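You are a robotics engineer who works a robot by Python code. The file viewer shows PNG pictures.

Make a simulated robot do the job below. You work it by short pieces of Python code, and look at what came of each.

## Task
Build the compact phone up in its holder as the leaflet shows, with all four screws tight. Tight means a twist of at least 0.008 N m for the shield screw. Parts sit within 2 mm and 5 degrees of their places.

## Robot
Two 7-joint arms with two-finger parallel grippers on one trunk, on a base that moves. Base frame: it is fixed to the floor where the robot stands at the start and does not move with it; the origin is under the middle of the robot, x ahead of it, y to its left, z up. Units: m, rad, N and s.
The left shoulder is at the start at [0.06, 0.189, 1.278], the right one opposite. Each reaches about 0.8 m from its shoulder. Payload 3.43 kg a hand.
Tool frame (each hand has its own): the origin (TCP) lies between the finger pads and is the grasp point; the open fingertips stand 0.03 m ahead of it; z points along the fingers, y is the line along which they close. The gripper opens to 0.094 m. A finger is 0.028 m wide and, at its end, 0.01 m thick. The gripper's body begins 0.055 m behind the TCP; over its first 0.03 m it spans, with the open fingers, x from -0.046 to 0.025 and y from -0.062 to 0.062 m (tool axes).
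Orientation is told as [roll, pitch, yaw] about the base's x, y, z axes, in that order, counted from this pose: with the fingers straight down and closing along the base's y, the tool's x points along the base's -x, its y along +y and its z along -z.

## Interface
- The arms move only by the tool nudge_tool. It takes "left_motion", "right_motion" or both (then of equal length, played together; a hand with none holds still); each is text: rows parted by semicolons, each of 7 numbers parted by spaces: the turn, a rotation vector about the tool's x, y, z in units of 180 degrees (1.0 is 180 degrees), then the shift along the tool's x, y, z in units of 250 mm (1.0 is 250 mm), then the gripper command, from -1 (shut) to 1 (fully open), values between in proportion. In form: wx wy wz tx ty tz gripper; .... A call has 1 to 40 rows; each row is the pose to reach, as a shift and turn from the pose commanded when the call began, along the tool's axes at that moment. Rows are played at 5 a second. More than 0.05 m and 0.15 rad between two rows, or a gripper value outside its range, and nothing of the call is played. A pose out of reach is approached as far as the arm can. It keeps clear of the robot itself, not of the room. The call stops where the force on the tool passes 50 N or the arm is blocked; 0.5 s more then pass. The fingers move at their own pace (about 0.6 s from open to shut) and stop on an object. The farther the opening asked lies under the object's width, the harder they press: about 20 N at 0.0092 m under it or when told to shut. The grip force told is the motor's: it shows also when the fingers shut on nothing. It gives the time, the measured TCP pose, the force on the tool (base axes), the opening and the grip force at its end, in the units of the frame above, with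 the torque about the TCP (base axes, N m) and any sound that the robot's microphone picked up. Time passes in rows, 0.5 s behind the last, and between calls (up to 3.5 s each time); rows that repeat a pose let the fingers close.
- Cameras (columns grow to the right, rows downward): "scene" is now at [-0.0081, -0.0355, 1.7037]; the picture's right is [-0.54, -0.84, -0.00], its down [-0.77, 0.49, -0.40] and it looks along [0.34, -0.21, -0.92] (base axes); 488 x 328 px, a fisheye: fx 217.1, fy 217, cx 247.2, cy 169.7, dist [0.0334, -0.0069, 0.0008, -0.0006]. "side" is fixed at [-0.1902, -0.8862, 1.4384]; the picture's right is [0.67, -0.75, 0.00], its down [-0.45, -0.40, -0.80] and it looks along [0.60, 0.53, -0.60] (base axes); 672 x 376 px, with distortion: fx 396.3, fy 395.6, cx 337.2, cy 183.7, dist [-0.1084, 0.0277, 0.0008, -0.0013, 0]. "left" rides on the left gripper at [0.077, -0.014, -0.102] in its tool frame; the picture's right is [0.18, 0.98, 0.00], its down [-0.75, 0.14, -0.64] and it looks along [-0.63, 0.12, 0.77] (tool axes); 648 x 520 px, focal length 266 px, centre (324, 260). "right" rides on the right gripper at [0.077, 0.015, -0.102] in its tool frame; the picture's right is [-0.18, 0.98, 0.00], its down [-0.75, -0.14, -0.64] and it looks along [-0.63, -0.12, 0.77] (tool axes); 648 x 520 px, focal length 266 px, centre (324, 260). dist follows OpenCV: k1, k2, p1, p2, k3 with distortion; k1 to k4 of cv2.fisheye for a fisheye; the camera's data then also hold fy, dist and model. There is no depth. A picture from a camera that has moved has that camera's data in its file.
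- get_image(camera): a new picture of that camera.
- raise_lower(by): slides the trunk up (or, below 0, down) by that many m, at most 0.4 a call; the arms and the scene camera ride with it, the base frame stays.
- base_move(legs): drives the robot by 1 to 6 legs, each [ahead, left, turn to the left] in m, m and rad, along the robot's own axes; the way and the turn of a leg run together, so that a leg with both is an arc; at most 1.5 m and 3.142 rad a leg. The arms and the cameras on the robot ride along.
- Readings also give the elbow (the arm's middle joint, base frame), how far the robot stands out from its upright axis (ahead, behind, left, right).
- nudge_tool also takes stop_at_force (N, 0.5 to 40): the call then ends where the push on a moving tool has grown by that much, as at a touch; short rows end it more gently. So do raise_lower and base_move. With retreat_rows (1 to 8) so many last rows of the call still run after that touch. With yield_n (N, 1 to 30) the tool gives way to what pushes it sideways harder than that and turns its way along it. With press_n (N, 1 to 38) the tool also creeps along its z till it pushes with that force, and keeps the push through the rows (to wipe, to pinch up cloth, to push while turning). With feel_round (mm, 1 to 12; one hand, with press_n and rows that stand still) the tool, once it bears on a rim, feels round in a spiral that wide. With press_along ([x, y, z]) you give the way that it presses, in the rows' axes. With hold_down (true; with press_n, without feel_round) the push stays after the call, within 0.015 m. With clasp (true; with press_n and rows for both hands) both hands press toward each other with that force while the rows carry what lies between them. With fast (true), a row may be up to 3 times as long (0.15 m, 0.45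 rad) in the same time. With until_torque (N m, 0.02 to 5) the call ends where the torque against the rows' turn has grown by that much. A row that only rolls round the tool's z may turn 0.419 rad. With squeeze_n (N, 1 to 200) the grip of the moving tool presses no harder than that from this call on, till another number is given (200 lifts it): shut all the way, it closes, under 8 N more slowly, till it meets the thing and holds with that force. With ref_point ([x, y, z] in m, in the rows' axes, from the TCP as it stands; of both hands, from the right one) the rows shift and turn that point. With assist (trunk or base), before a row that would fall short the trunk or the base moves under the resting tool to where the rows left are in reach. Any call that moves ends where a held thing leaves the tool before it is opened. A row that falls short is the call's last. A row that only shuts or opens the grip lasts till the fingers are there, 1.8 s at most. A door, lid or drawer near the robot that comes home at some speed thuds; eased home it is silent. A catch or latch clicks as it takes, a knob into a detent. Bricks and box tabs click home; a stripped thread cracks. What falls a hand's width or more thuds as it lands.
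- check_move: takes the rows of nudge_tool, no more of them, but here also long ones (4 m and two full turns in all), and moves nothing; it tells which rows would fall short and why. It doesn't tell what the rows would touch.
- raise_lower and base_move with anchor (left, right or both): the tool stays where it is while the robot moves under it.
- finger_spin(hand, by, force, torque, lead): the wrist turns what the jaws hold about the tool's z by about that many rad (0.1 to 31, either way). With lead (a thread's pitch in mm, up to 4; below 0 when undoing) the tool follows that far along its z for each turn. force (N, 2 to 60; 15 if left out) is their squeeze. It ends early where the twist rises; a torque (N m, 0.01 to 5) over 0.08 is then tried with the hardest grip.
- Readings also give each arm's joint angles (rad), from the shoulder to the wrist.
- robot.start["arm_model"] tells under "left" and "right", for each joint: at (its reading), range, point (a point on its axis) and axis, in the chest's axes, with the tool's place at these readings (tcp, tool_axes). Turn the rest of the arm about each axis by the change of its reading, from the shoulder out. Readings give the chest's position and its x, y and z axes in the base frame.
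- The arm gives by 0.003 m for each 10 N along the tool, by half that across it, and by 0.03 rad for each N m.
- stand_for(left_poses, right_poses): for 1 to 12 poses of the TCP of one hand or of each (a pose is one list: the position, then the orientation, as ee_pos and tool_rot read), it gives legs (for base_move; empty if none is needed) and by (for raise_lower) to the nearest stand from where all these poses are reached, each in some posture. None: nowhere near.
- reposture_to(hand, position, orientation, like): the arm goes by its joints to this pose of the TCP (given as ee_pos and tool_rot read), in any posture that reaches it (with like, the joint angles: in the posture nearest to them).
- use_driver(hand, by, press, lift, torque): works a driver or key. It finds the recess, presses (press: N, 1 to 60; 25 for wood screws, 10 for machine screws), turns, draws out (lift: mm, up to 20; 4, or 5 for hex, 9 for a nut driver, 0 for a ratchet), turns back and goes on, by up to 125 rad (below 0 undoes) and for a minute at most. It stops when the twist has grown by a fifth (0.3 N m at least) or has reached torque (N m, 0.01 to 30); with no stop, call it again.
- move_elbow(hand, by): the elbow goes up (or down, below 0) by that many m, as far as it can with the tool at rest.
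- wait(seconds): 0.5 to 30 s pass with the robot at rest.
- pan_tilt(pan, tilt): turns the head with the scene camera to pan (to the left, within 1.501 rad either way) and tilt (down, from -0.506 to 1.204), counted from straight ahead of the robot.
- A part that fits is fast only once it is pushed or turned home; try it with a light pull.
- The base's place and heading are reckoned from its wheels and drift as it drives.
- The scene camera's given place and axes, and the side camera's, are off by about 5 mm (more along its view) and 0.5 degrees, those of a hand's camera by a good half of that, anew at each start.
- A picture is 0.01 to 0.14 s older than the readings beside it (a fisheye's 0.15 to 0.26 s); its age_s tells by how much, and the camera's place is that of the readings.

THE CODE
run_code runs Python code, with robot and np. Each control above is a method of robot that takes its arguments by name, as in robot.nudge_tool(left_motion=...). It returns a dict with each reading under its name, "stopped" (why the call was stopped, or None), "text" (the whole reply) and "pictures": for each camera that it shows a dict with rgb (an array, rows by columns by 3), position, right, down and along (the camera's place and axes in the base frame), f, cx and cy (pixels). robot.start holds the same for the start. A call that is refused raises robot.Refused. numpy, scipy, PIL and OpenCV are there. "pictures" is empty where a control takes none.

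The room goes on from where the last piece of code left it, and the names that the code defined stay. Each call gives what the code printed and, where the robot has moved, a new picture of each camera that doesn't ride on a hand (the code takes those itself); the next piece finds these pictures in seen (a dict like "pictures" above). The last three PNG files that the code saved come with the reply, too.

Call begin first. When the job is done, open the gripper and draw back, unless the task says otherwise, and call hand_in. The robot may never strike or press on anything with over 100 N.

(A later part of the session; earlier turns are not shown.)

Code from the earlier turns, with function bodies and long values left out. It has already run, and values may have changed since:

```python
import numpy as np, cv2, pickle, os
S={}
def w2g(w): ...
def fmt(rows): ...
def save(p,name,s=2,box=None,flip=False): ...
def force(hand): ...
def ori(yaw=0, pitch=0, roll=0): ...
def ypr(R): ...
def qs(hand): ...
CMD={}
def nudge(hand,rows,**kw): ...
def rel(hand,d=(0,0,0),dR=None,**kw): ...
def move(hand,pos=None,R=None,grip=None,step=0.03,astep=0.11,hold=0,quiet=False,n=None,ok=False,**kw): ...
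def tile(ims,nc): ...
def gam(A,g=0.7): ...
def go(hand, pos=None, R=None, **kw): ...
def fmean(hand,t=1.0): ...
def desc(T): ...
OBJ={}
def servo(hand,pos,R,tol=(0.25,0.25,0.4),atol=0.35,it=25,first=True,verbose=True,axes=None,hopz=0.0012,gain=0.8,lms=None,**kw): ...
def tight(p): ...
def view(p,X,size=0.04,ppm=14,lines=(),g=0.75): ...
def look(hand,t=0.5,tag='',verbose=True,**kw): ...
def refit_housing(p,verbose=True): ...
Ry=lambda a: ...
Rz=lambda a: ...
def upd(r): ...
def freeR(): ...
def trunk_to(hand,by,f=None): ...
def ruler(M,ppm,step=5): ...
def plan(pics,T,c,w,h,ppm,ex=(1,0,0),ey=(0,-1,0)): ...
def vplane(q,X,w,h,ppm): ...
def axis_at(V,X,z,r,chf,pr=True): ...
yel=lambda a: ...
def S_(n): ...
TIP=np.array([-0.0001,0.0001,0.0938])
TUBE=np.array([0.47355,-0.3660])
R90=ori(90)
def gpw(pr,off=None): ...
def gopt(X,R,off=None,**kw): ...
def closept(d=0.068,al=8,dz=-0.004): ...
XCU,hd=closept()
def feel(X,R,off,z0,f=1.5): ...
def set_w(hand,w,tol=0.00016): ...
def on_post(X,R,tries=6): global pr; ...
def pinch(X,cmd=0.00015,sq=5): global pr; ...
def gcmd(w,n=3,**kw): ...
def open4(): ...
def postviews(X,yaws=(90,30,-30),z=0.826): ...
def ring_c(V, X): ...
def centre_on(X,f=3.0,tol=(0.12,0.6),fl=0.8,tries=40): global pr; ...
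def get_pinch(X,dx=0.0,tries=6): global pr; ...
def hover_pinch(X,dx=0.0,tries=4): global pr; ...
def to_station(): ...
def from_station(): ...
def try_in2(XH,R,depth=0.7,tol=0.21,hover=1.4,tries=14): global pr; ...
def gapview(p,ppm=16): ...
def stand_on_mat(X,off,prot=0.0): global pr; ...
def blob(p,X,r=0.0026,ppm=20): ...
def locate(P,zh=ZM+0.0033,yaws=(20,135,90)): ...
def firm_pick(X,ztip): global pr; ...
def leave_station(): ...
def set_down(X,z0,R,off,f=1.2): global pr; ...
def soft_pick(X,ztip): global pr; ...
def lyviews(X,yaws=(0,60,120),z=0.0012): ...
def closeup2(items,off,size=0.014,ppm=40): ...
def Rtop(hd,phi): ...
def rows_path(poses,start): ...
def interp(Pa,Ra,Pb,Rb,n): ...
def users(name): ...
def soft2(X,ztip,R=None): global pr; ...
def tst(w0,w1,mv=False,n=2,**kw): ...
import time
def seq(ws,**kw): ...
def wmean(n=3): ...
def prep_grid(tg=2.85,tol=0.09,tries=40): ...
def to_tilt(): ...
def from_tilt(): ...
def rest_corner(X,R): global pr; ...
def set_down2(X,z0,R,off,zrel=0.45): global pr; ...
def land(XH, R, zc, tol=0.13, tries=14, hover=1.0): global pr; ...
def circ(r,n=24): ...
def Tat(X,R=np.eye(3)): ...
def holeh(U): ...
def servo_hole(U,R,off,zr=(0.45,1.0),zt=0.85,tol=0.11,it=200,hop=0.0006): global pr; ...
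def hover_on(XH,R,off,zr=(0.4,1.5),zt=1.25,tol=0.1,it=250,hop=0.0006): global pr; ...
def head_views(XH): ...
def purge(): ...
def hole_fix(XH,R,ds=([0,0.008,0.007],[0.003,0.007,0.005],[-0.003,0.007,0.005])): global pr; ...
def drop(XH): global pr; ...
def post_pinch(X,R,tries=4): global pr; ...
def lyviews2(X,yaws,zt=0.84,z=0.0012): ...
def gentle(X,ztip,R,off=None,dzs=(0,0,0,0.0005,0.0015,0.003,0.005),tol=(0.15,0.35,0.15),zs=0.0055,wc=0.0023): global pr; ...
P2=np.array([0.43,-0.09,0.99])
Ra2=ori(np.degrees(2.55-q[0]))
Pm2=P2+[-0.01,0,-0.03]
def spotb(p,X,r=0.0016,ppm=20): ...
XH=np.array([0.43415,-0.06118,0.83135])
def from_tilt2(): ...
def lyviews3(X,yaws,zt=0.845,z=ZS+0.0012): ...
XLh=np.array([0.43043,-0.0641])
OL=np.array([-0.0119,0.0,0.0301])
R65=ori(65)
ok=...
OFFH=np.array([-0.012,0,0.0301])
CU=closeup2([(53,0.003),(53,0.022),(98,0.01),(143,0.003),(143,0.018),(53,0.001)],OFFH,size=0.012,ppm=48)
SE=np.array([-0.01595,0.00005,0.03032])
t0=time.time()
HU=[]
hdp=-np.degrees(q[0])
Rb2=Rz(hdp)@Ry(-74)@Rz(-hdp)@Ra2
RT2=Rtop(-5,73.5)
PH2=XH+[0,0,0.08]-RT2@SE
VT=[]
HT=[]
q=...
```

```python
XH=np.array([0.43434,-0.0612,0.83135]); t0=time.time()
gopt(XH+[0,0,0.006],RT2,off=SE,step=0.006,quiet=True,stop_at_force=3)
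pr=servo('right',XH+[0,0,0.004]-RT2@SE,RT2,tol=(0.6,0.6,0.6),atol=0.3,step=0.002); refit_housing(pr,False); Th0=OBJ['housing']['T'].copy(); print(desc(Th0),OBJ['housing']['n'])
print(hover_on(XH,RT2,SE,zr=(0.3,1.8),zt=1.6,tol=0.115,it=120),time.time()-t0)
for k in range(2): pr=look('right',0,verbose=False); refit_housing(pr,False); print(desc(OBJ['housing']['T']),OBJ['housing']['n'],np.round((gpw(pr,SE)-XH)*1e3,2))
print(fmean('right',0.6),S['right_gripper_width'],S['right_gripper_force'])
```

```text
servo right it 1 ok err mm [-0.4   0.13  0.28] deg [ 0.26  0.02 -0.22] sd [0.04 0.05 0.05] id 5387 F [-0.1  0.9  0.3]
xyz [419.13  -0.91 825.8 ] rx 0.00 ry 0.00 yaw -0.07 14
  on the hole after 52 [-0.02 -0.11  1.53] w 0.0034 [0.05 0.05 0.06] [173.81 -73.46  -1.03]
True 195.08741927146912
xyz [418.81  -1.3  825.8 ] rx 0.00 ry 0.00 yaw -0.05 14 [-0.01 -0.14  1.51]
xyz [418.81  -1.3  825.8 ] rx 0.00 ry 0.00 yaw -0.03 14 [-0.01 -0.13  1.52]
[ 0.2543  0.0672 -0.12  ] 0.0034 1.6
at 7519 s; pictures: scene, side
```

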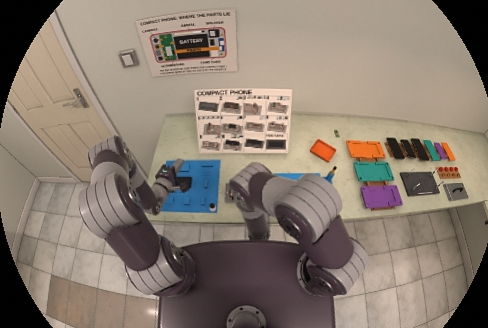

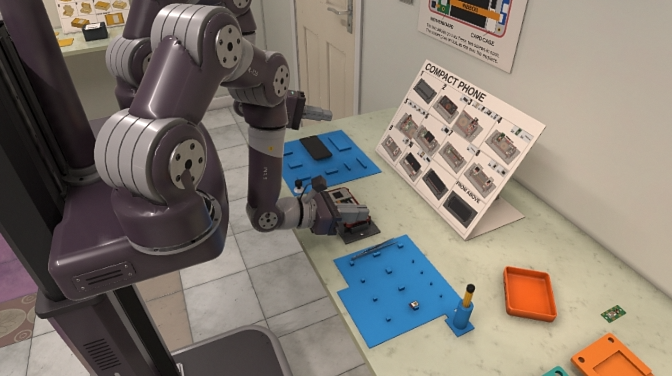

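```python
def hole_tilted(XH):
    global pr
    rel('right',[0,0,0.004],quiet=True,step=0.002); pr=look('right',0,verbose=False); HT=[]
    for d in([0,0.03,0.007],[0.003,0.028,0.005],[-0.003,0.03,0.005]):
        gopt(XH+d,RT2,off=SE,step=0.005,quiet=True,stop_at_force=3); pr=look('right',verbose=False); q=tight(pr)
        s_=spotb(q,XH,r=0.0018); s_=spotb(q,s_); HT.append(s_)
    print(np.round(np.array(HT)*1e3,2).tolist()); return np.mean(HT,0)+[-0.00002,0.00004,0]
t0=time.time(); XH=hole_tilted(XH-[0.0003,0.0004,0]); print(XH*1e3)
gopt(XH+[0,0,0.006],RT2,off=SE,step=0.006,quiet=True,stop_at_force=3)
pr=servo('right',XH+[0,0,0.004]-RT2@SE,RT2,tol=(0.6,0.6,0.6),atol=0.3,step=0.002); refit_housing(pr,False); print(desc(OBJ['housing']['T']),OBJ['housing']['n'])
print(hover_on(XH,RT2,SE,zr=(0.5,2.3),zt=2.15,tol=0.12,it=120),time.time()-t0)
for k in range(2): pr=look('right',0,verbose=False); refit_housing(pr,False); print(desc(OBJ['housing']['T']),OBJ['housing']['n'],np.round((gpw(pr,SE)-XH)*1e3,2))
print(fmean('right',0.6),S['right_gripper_width'],S['right_gripper_force'])
```

```text
[[434.26, -61.6, 831.35], [434.2, -61.57, 831.35], [434.29, -61.58, 831.35]]
[434.2263 -61.5439 831.35  ]
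  servo right it 1 ok err mm [-0.46 -0.34  0.2 ] deg [-0.22  0.2   0.08] sd [0.04 0.05 0.06] id 5450 F [ 0.4 -0.   0.4]
xyz [418.87  -1.27 825.8 ] rx 0.00 ry 0.00 yaw -0.02 14
  on the hole after 78 [ 0.11 -0.    1.99] w 0.0034 [0.05 0.05 0.06] [175.86 -73.34   0.78]
True 281.9595715999603
xyz [418.81  -1.28 825.8 ] rx 0.00 ry 0.00 yaw -0.03 14 [0.11 0.02 2.  ]
xyz [418.82  -1.28 825.8 ] rx 0.00 ry 0.00 yaw -0.03 14 [0.13 0.03 1.98]
[-0.0038 -0.2416 -0.05  ] 0.0034 1.3
at 7578 s; pictures: scene, side
```

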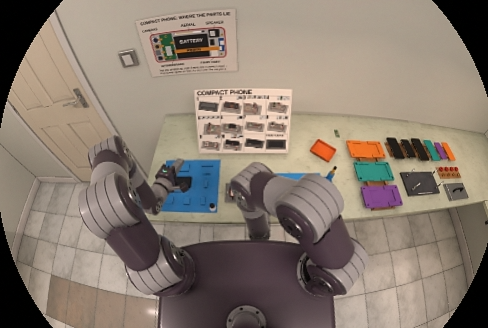

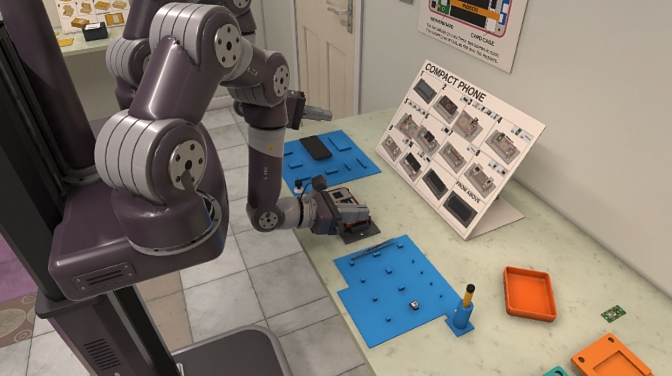

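```python
g=[]
for k in range(16): upd(robot.wait(seconds=0.5)); g.append((S['right_gripper_width'],S['right_gripper_force']))
g=np.array(g); print(g.mean(0),g.std(0),g[:,1])
```

```text
[0.0034 1.8   ] [0.     0.2475] [1.7 2.1 2.  1.9 1.8 1.5 2.  1.7 1.9 2.3 2.  1.5 1.9 1.5 1.4 1.6]
at 7586 s; pictures: scene, side
```

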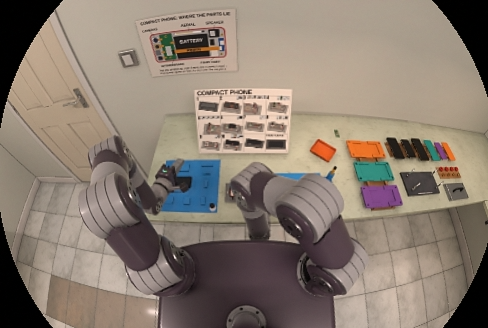

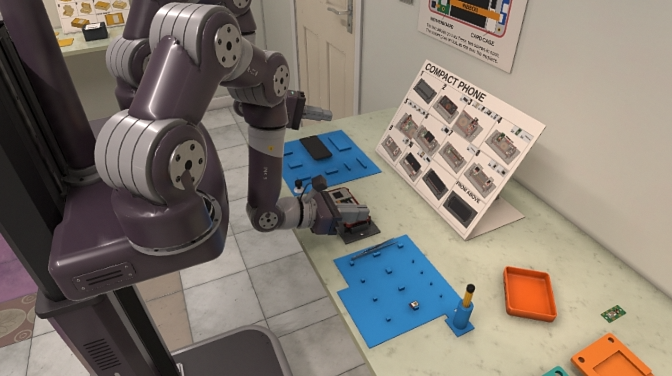

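```python
pr=look('right',0,verbose=False); print(np.round((gpw(pr,SE)-XH)*1e3,2))
r=nudge('right',[np.r_[np.zeros(6),w2g(0.010)]]); print(r['stopped'],S['right_gripper_width'],force('right'))
trunk_to('right',0.008); gcmd(0.045,2); pr=look('right',verbose=False)
B=view(pr,XH+[0,0,0.001],0.014,40,g=0.7); C=view(pr,XH+[0,0,0.001],0.014,40,lines=[(Tat(XH),circ(0.00078),(255,255,0)),(Tat(XH+[0,0,0.0023]),circ(0.00155),(0,255,255))],g=0.7)
save(np.hstack([B,C]),'b',1)
```

```text
[ 0.01 -0.12  2.46]
None 0.01 [0.2986 0.5665 0.5   ]
at 7588 s; pictures: scene, side, b.png
```

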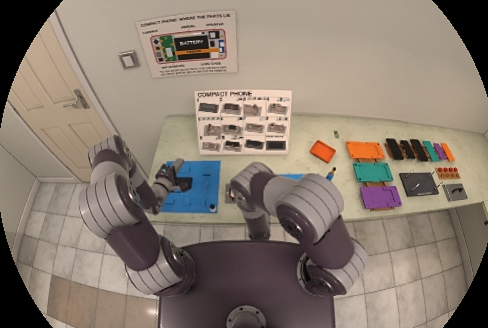

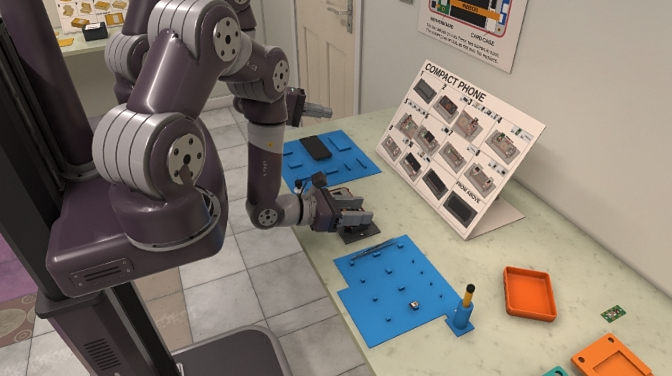

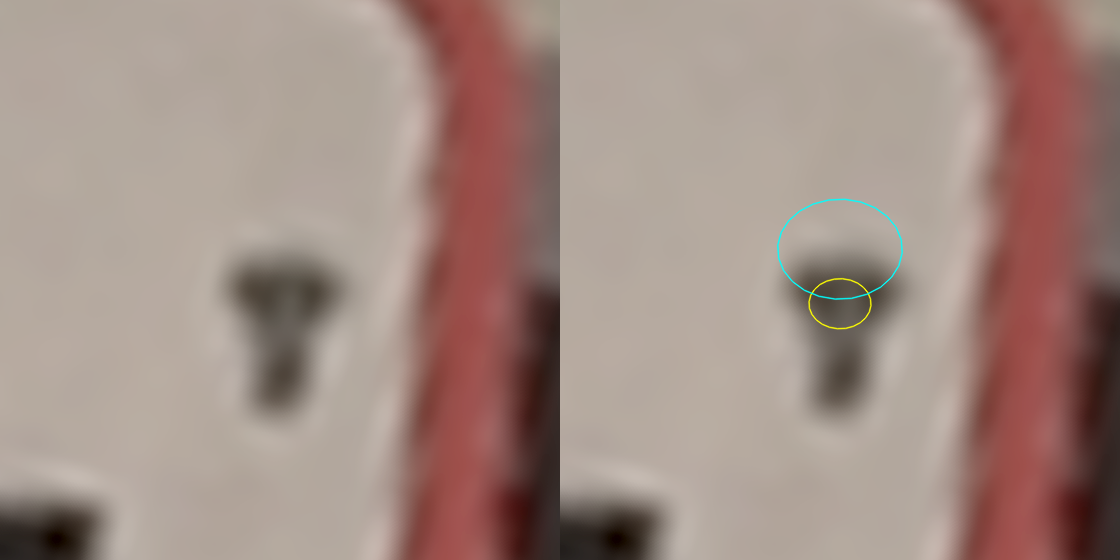

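```python
purge(); pr=from_tilt2(); XL=XH[:2]-[0.0014,0]
go('right',np.r_[XL,0.92],ori(170),quiet=True); LY=lyviews3(XL,(180,90,0,-70))
```

```text
[-0.255  0.426  0.438  1.723  0.009  0.55  -2.557]
[array([ 60., -17., 146.]), array([-17., -60., 145.]), array([-60.,  18., 145.]), array([ -5.,  61., 145.])]
at 7610 s; pictures: scene, side, c.png
```

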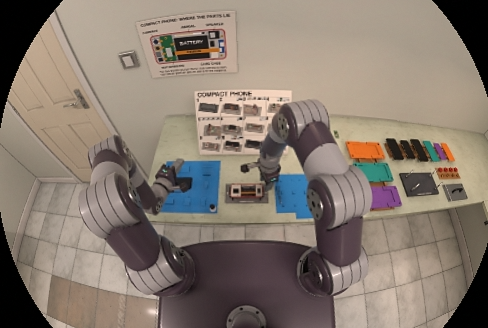

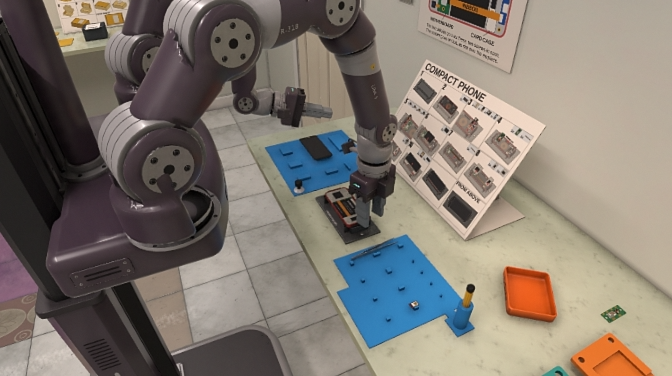

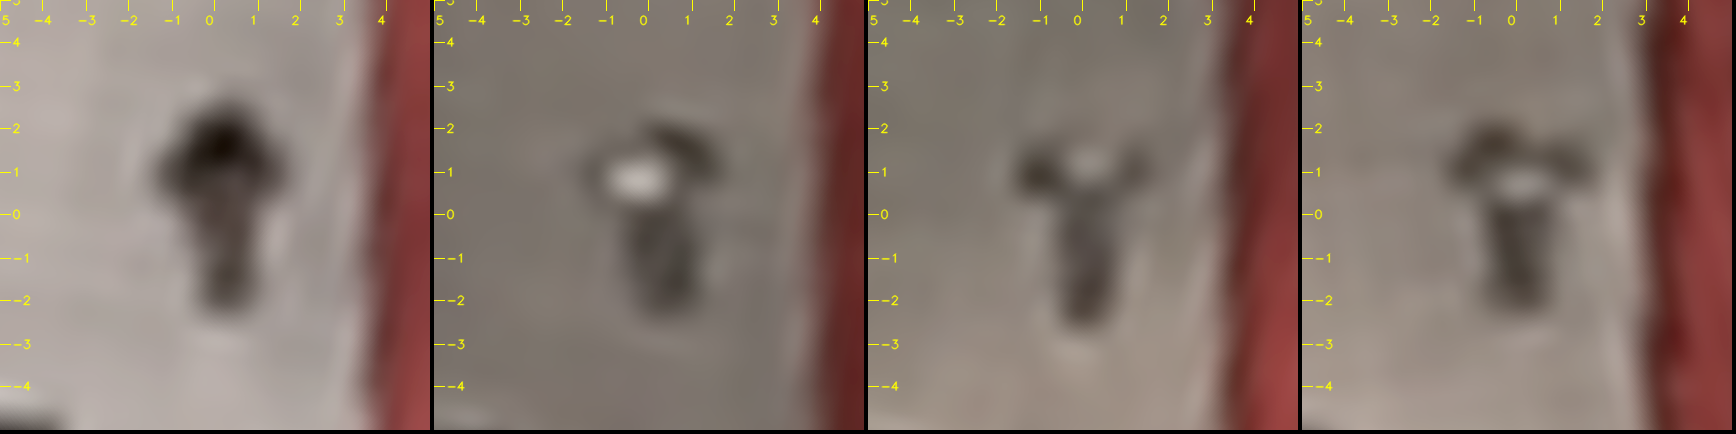

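```python
t0=time.time(); XLh=np.array([0.43388,-0.06164]); OL=np.array([-0.0117,0.0,0.0301]); RL=ori(181)
gopt(np.r_[XLh,0.86],ori(60),off=OL,quiet=True); gopt(np.r_[XLh,0.855],RL,off=OL,quiet=True); pr=look('right',0,verbose=False); print(qs('right'))
ok=gentle(XLh,0.83245,RL,off=OL,dzs=(0.0001,0.0001,0.0001,0.0006,0.002,0.004,0.007),tol=(0.28,0.4,0.17),zs=0.006,wc=0.0022); print(ok,time.time()-t0)
if ok and gpw(pr,OL)[2]>0.837:
    rel('right',[0,0,0.015],quiet=True,step=0.004); to_station()
    CU=closeup2([(53,0.003),(53,0.022),(98,0.01),(143,0.003),(143,0.018),(53,0.001)],OFFH,size=0.012,ppm=48)
```

```text
[-0.318  0.716  0.522  1.492 -0.005  0.408 -2.84 ]
  servo_pt it 4 ok err [0.18 0.27 0.11] F [0.4 2.  2.4]
  w0 0.0096 w 0.0029 gf 2.9 None z 0.8386656498773716
True 54.27054715156555
0.0029 2.2
at 7667 s; pictures: scene, side, b.png, c.png
```

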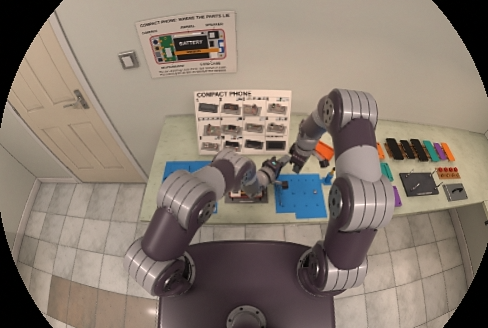

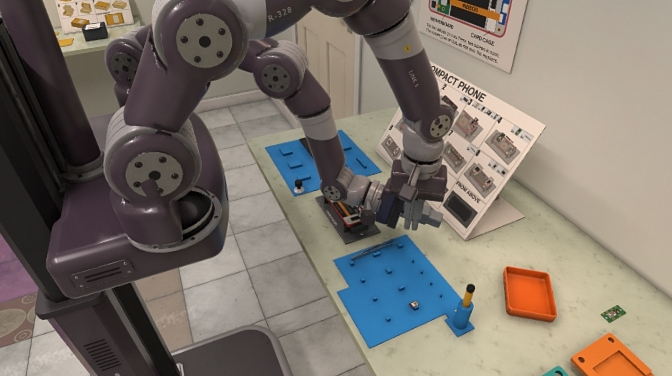

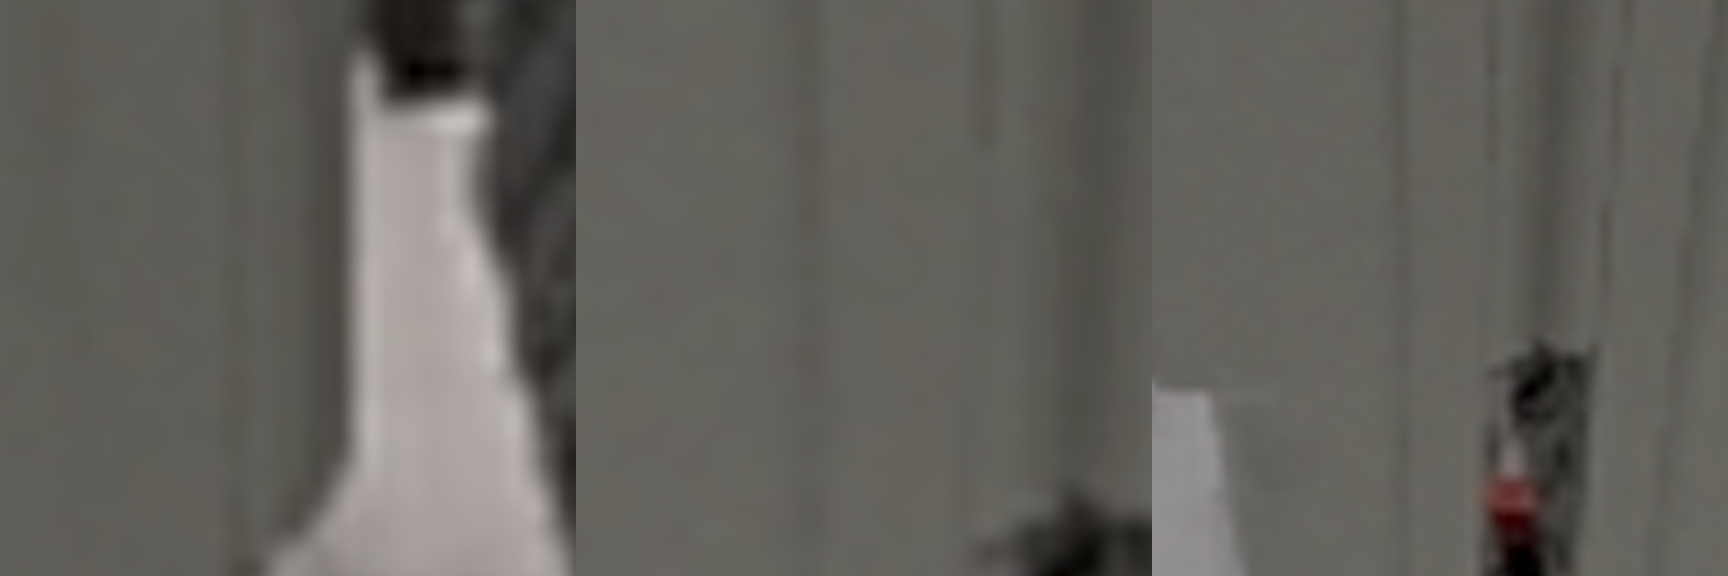

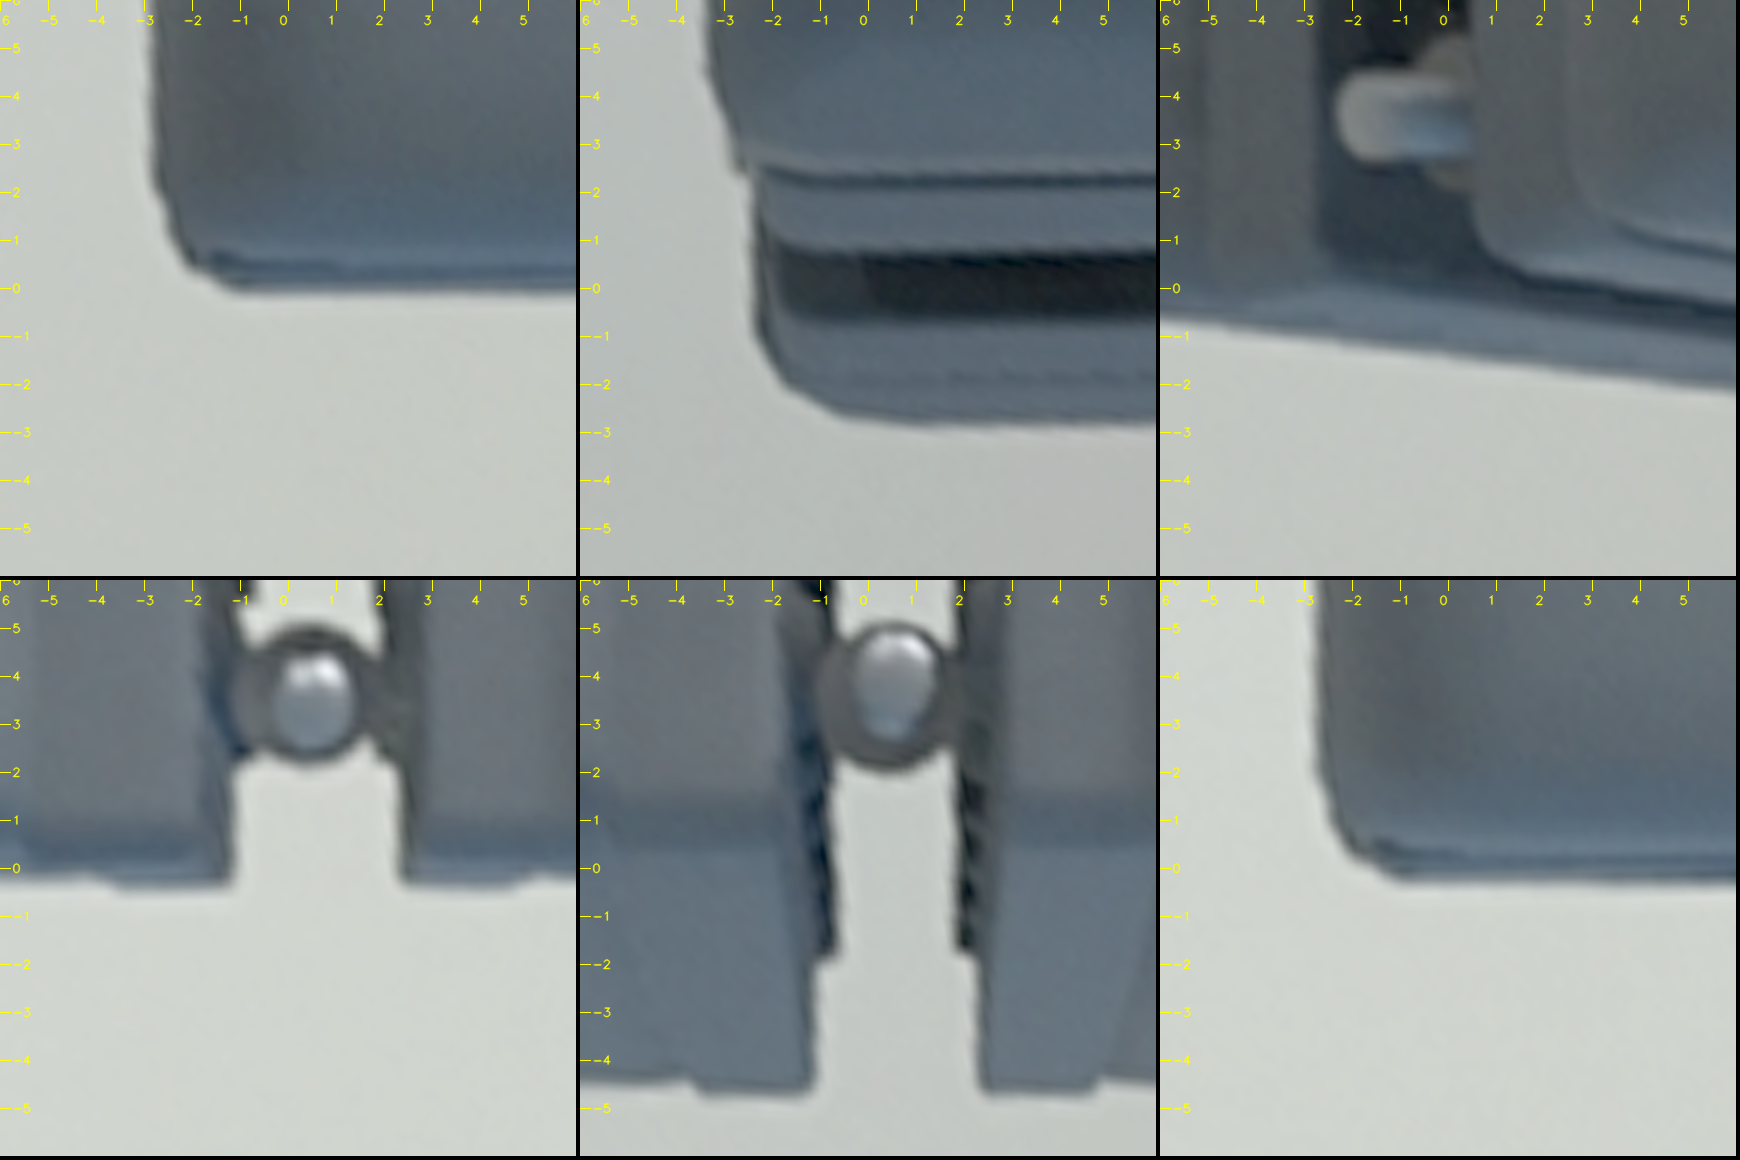

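```python
out=[]
for yw,dz in((143,0.0),(143,-0.0035),(143,-0.010),(100,-0.002),(186,-0.002)):
    XCU,hd=closept(dz=dz); gopt(XCU,ori(yw),off=OFFH,quiet=True,stop_at_force=4); pr=look('right',verbose=False); pl=look('left',0,verbose=False); out.append((pr,pl))
    print(np.round((gpw(pr,OFFH)-pl['position'])*1e3,1),ypr(pr['tcpv'][1]))
save(tile([ruler(gam(vplane(pl,gpw(pr,OFFH)+[0,0,0.002],0.008,0.008,70)[0],0.6),70,1) for pr,pl in out],3),'c',1)
```

```text
[ 54.6 -40.4  -0.8] [142.71  -0.14  -0.1 ]
[ 54.4 -40.9  -4.2] [143.18  -0.12  -0.1 ]
[ 54.5 -39.7 -10. ] [143.18  -0.05  -0.09]
[ 53.9 -42.6  -1.8] [99.87 -0.21  0.2 ]
  >> right hand out of reach, approached as far as the arm can: row 13 (row 13: joint 7 at its end (1 is at the shoulder); short by 0.001 m and 0.07 rad)
Traceback (most recent call last):
  File "code492", line 3, in <module>
    XCU,hd=closept(dz=dz); gopt(XCU,ori(yw),off=OFFH,quiet=True,stop_at_force=4); pr=look('right',verbose=False); pl=look('left',0,verbose=False); out.append((pr,pl))
                           ~~~~^^^^^^^^^^^^^^^^^^^^^^^^^^^^^^^^^^^^^^^^^^^^^^^^^
  File "code356", line 1, in gopt
    def gopt(X,R,off=None,**kw): return go('right',np.asarray(X)-R@(GP if off is None else off),R,**kw)
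                                        ~~^^^^^^^^^^^^^^^^^^^^^^^^^^^^^^^^^^^^^^^^^^^^^^^^^^^^^^^^^^^^^
Halt: move ended early
at 7679 s; pictures: scene, side
```

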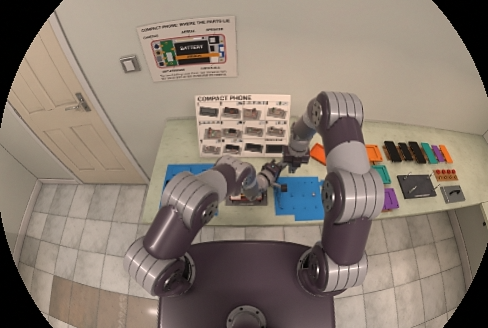

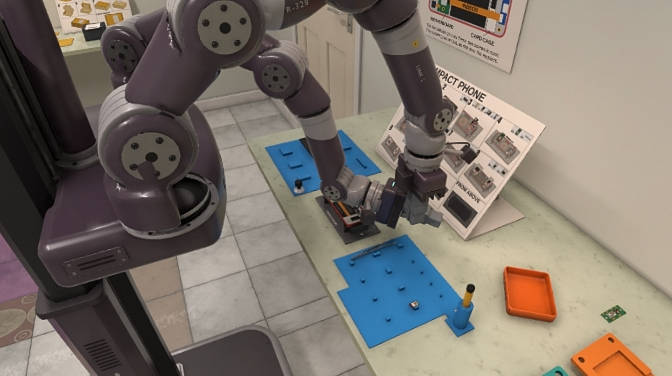

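```python
gopt(XCU,ori(100),off=OFFH,quiet=True); pr=look('right',verbose=False)
save(tile([ruler(gam(vplane(pl_,gpw(pr_,OFFH)+[0,0,0.002],0.008,0.008,54)[0],0.6),54,1) for pr_,pl_ in out],4),'c',1)
```

```text
at 7683 s; pictures: scene, side, c.png
```

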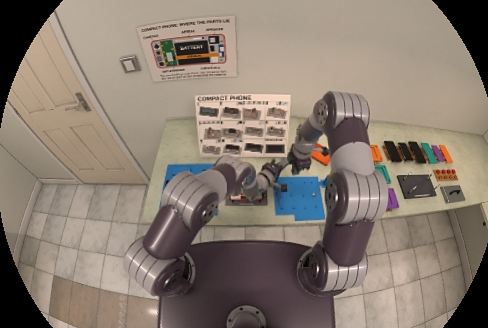

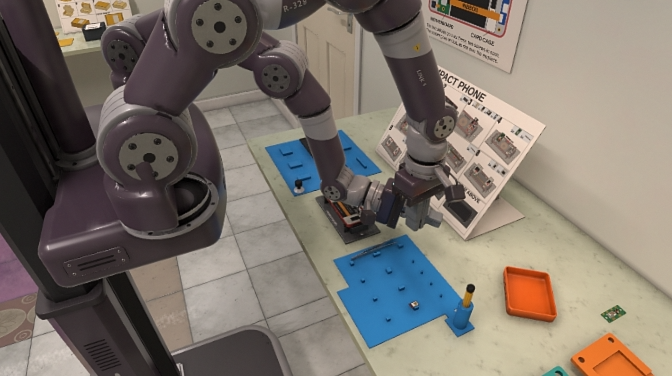

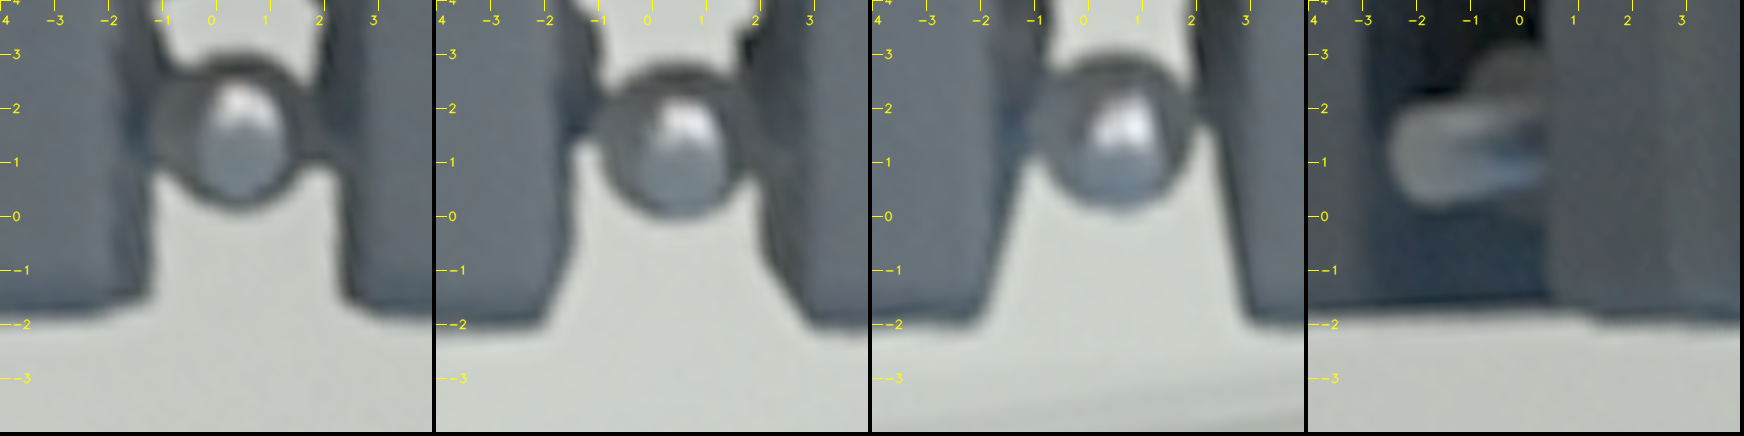

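```python
SE=np.array([-0.01465,0.00015,0.02727]); t0=time.time()
from_station()
go('right',P2,ori(60),step=0.02,quiet=True); go('right',P2,Ra2,step=0.02,quiet=True); q=qs('right'); print(q)
hdp=-np.degrees(q[0]); Rb2=Rz(hdp)@Ry(-76)@Rz(-hdp)@Ra2; RT2=Rtop(-5,81); PH2=XH+[0,0,0.08]-RT2@SE
pth=interp(P2,Ra2,Pm2,Rb2,12)+interp(Pm2,Rb2,PH2,RT2,8)+interp(PH2,RT2,PH2-[0,0,0.079],RT2,4)
t=robot.check_move(right_motion=fmt(rows_path(pth,CMD['right'])))['text']; print(t,S['chest position'])
if 'every row' in t:
    go('right',Pm2,Rb2,astep=0.08,quiet=True); go('right',PH2,RT2,astep=0.08,step=0.012,quiet=True); print(qs('right')); pr=look('right',verbose=False)
    gopt(XH+[0,0.0,0.035],RT2,off=SE,step=0.008,quiet=True); pr=look('right',verbose=False)
    gopt(XH+[0,0.0,0.008],RT2,off=SE,step=0.003,quiet=True,stop_at_force=2.5); pr=look('right'); print(qs('right'),fmean('right',0.6))
    XH=hole_tilted(XH); print(XH*1e3,time.time()-t0)
```

```text
localize: weak fix [0.4  0.16 0.32]
[-0.262  0.469  0.473  1.695 -0.007  0.499 -2.538]
every row is in reach [-0.0233, -0.2488, 1.2087]
[-0.778  0.709  1.204  1.475  0.855 -1.581 -2.958]
  loc right 5583 n 118 med 0.10 d [-0.64  0.36 -1.08 -0.53 -0.06 -1.31] sd [0.06 0.06 0.06] tcp [410.54 -58.32 859.14] [174.71 -80.77  -0.04]
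[-0.775  1.011  1.162  1.23   0.85  -1.581 -2.943] [ 0.3312 -0.2593 -0.01  ]
[[434.26, -61.17, 831.35], [434.17, -61.3, 831.35], [434.3, -61.23, 831.35]]
[434.2191 -61.1899 831.35  ] 79.11748552322388
at 7717 s; pictures: scene, side
```

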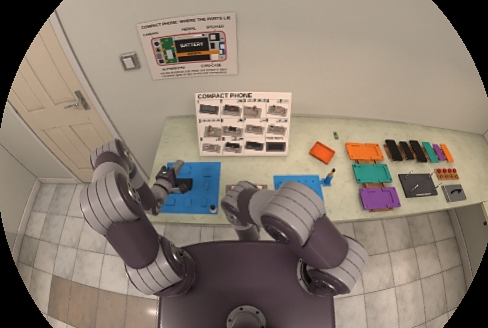

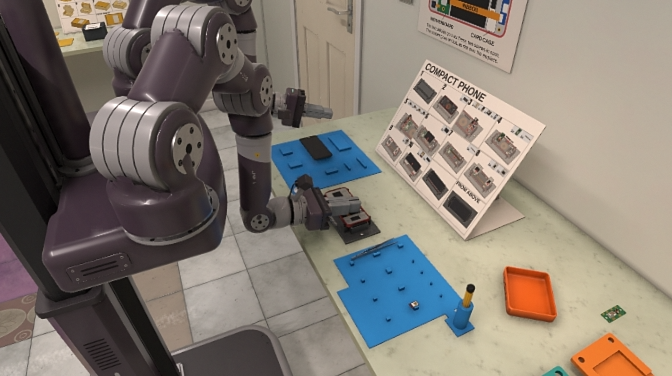

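```python
t0=time.time()
gopt(XH+[0,0,0.006],RT2,off=SE,step=0.006,quiet=True,stop_at_force=3)
pr=servo('right',XH+[0,0,0.0045]-RT2@SE,RT2,tol=(0.6,0.6,0.6),atol=0.3,step=0.002)
for k in range(2): pr=look('right',0,verbose=False); refit_housing(pr,False); print(desc(OBJ['housing']['T']),OBJ['housing']['n'])
print(hover_on(XH,RT2,SE,zr=(1.0,2.5),zt=2.3,tol=0.11,it=130),time.time()-t0)
for k in range(2): pr=look('right',0,verbose=False); refit_housing(pr,False); print(desc(OBJ['housing']['T']),OBJ['housing']['n'],np.round((gpw(pr,SE)-XH)*1e3,2))
print(S['right_gripper_width'], S['right_gripper_force'])
```

```text
servo right it 1 ok err mm [-0.22 -0.53 -0.1 ] deg [-0.15 -0.04  0.21] sd [0.06 0.06 0.06] id 5589 F [-0.4  0.1 -0.6]
xyz [418.86  -0.93 825.8 ] rx 0.00 ry 0.00 yaw -0.01 16
xyz [418.86  -0.91 825.8 ] rx 0.00 ry 0.00 yaw 0.01 16
  on the hole after 16 [-0.04  0.    2.2 ] w 0.0029 [0.06 0.06 0.06] [176.05 -81.08   0.88]
True 79.55586457252502
xyz [418.85  -0.94 825.8 ] rx 0.00 ry 0.00 yaw 0.02 16 [-0.08 -0.03  2.21]
xyz [418.84  -0.93 825.8 ] rx 0.00 ry 0.00 yaw 0.03 16 [-0.08 -0.    2.2 ]
0.0029 2.3
at 7729 s; pictures: scene, side
```

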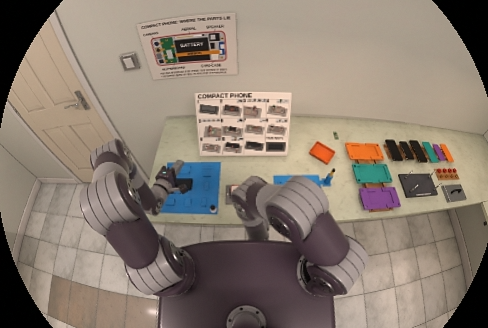

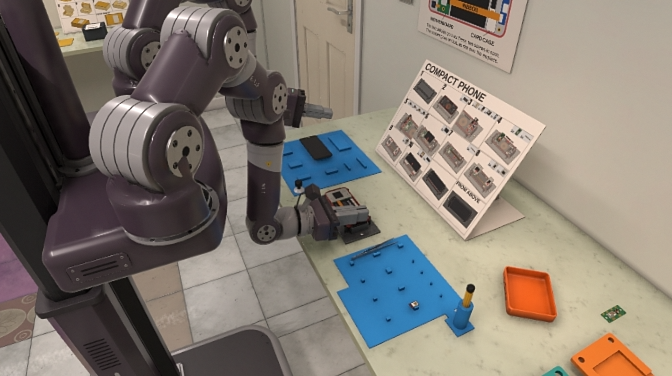

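```python
r=nudge('right',[np.r_[np.zeros(6),w2g(0.010)]]); print(r['stopped'],S['right_gripper_width'],force('right'))
trunk_to('right',0.008); gcmd(0.045,2); pr=look('right',verbose=False)
B=view(pr,XH+[0,0,0.001],0.014,40,g=0.7); C=view(pr,XH+[0,0,0.001],0.014,40,lines=[(Tat(XH),circ(0.00078),(255,255,0)),(Tat(XH+[0,0,0.0023]),circ(0.00155),(0,255,255))],g=0.7)
save(np.hstack([B,C]),'b',1)
```

```text
None 0.0102 [ 0.   0.  -0.1]
at 7732 s; pictures: scene, side, b.png
```

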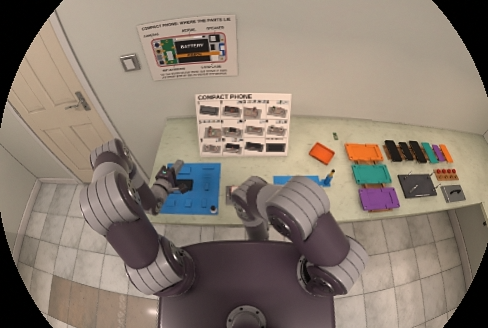

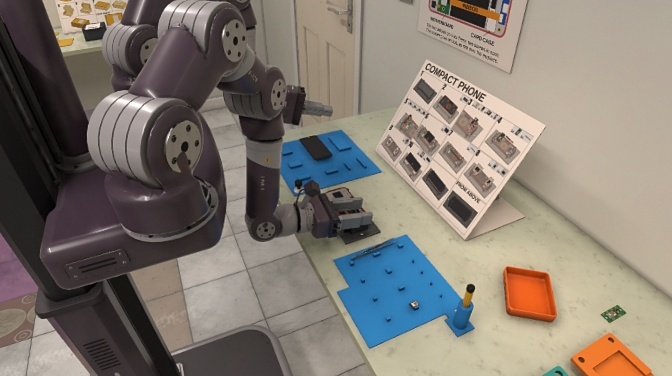

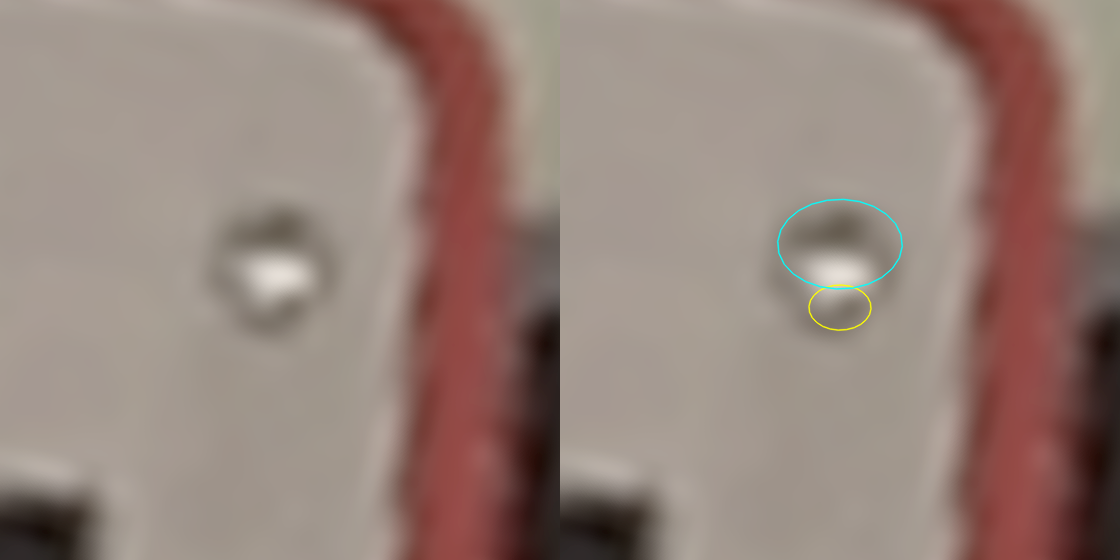

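```python
purge(); pr=from_tilt2()
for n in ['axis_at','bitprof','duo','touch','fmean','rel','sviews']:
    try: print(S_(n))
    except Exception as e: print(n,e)
print(TIP,TUBE,callable(yel), S['chest position'])
```

```text
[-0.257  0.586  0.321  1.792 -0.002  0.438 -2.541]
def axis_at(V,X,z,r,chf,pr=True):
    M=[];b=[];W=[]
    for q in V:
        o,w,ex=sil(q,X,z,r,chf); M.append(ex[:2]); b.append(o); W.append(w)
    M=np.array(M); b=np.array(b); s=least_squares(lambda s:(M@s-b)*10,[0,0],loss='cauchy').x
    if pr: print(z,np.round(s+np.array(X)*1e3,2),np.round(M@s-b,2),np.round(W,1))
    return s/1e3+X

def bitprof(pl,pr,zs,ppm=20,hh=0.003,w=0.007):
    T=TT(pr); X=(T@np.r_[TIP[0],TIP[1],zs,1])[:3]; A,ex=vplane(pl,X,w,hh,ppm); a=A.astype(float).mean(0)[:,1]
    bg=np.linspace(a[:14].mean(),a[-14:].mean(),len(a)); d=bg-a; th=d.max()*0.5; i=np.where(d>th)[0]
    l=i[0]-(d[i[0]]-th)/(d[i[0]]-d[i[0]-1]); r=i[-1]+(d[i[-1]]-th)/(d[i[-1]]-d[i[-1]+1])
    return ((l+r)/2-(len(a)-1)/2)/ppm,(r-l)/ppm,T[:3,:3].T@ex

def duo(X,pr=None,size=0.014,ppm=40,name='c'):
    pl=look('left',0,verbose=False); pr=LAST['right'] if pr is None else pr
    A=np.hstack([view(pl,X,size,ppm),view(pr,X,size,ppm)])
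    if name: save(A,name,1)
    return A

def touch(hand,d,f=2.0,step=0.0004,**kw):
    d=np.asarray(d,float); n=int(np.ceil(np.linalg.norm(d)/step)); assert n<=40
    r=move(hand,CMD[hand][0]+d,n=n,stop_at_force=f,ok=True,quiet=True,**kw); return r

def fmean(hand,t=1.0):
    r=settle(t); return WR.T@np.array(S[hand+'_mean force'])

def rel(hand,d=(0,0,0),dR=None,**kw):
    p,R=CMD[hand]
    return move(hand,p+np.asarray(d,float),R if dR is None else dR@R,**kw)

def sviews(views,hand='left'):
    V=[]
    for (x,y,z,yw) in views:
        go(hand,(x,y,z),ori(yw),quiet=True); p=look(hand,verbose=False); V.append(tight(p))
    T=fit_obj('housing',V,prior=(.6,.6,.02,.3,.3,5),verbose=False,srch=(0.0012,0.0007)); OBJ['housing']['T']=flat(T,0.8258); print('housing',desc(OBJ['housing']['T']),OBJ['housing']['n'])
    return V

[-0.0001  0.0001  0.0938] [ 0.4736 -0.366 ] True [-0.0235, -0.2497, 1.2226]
at 7741 s; pictures: scene, side
```

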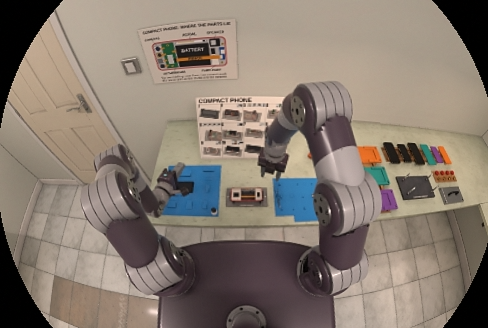

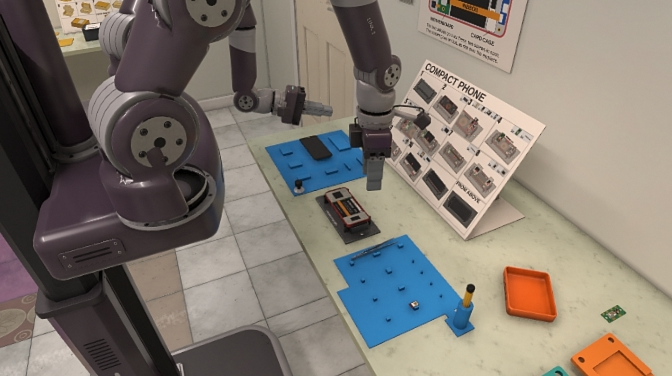

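```python
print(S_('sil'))
VD=[]
go('right',(0.46,-0.30,0.99),ori(120),grip=w2g(0.06),step=0.025,quiet=True)
for yw in(120,60,0,-50):
    R=ori(yw); go('right',np.r_[TUBE,0.925]-R@[0.012,0,0.03],R,quiet=True); VD.append(tight(look('right',verbose=False)))
AX=[axis_at(VD,TUBE,z,0.0061,yel) for z in(0.868,0.876,0.884,0.892)]
save(tile([view(q,np.r_[TUBE,0.885],0.06,7) for q in VD],4),'b',1)
```

```text
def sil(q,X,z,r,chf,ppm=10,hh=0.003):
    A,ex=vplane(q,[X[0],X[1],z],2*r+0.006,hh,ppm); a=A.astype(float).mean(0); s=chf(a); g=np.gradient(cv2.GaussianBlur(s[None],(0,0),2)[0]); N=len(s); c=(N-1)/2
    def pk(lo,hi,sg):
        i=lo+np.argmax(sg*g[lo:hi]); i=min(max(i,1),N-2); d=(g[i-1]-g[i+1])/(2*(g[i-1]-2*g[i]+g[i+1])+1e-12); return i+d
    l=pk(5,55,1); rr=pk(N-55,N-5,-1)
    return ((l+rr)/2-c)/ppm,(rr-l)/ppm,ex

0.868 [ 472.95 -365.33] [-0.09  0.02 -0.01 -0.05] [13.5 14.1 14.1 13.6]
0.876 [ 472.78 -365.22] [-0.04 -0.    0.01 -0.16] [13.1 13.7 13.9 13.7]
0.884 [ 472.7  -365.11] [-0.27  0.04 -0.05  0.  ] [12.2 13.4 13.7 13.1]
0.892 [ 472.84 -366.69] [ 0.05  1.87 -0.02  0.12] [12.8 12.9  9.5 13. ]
at 7754 s; pictures: scene, side, b.png
```

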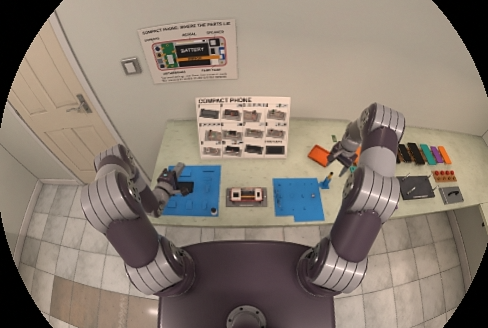

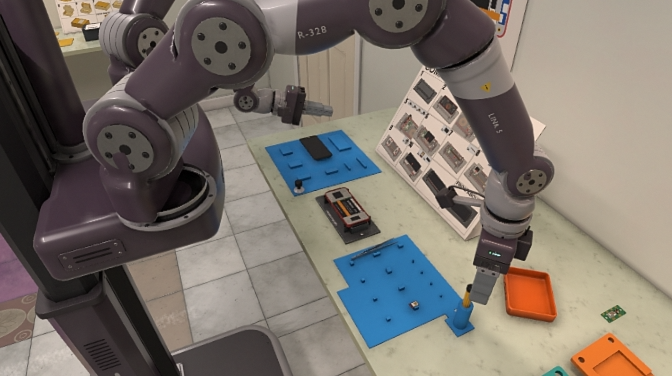

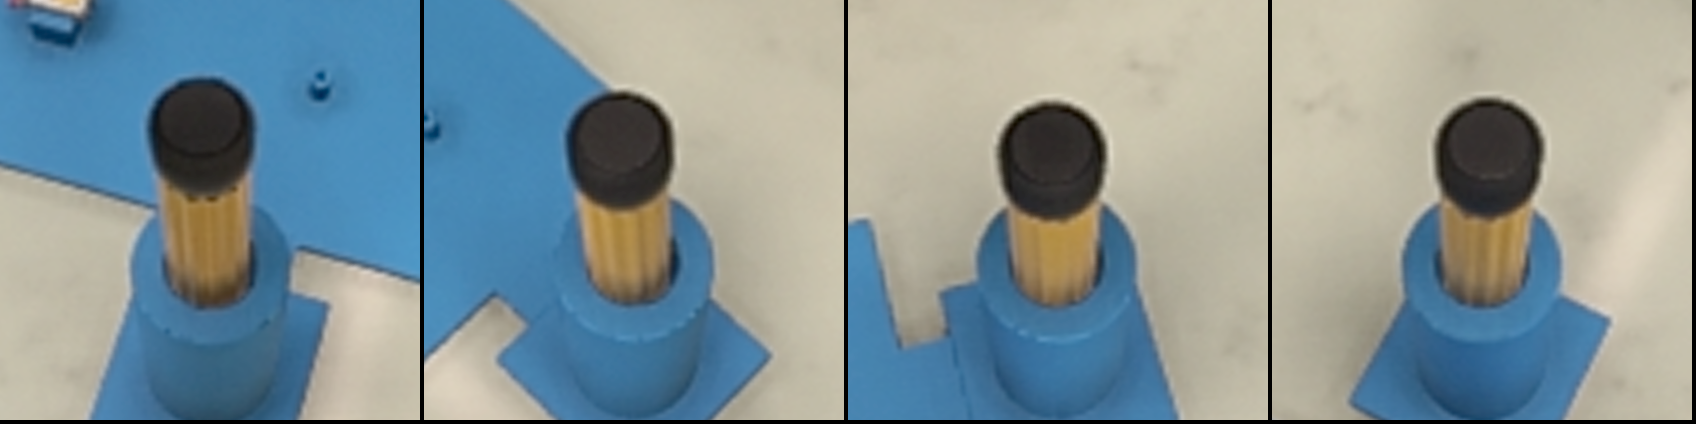

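```python
t0=time.time(); RD=ori(48.6); XD=np.array([0.4738,-0.36612,0.8975]); axd=np.c_[RD[:,0],RD[:,1],[0,0,1]]
go('right',XD+[0,0,0.055],RD,grip=w2g(0.026),quiet=True); pr=look('right',verbose=False)
go('right',XD+[0,0,0.0],RD,step=0.006,quiet=True,stop_at_force=3)
pr=servo('right',XD,RD,tol=(0.13,0.5,0.5),atol=0.15,it=50,axes=axd)
r=nudge('right',[np.r_[np.zeros(6),-1],np.r_[0,0,0,0,0,-0.0012/0.25,-1],np.r_[0,0,0,0,0,-0.003/0.25,-1],np.r_[0,0,0,0,0,-0.003/0.25,-1]],squeeze_n=200); print(r['stopped'],S['right_gripper_width'],S['right_gripper_force'],fmean('right',0.6))
pr=look('right',0,verbose=False); print(np.round((pr['tcpv'][0]-XD)*1e3,2),time.time()-t0)
for z in(0.912,0.926,0.94,0.955,0.975):
    r=move('right',np.r_[TUBE,z],RD,step=0.003,stop_at_force=5,quiet=True,ok=True); F=fmean('right',0.5); pr=look('right',0,verbose=False); print(z,r['stopped'],np.round(F,1),np.round(pr['tcpv'][0]*1e3,1))
    if r['stopped']: break
```

```text
servo right it 24 ok err mm [ 0.02  0.06 -0.16] deg [ 0.05 -0.    0.03] sd [0.07 0.07 0.06] id 5646 F [ 0.6  0.6 -0.3]
None 0.0129 19.9 [-1.8689  0.0582 -1.24  ]
[ 0.65 -0.26  1.83] 72.39747095108032
0.912 None [ 0.6  0.  -0.5] [ 474.4 -366.5  912.4]
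0.926 None [-0.3  0.3  0.3] [ 473.5 -364.3  926.3]
0.94 None [-0.1  0.3 -0. ] [ 472.1 -367.6  939.5]
0.955 None [-0.5  0.  -0.1] [ 474.2 -365.6  954.9]
0.975 None [ 0.1  0.2 -0.2] [ 474.3 -366.3  975.4]
at 7790 s; pictures: scene, side
```

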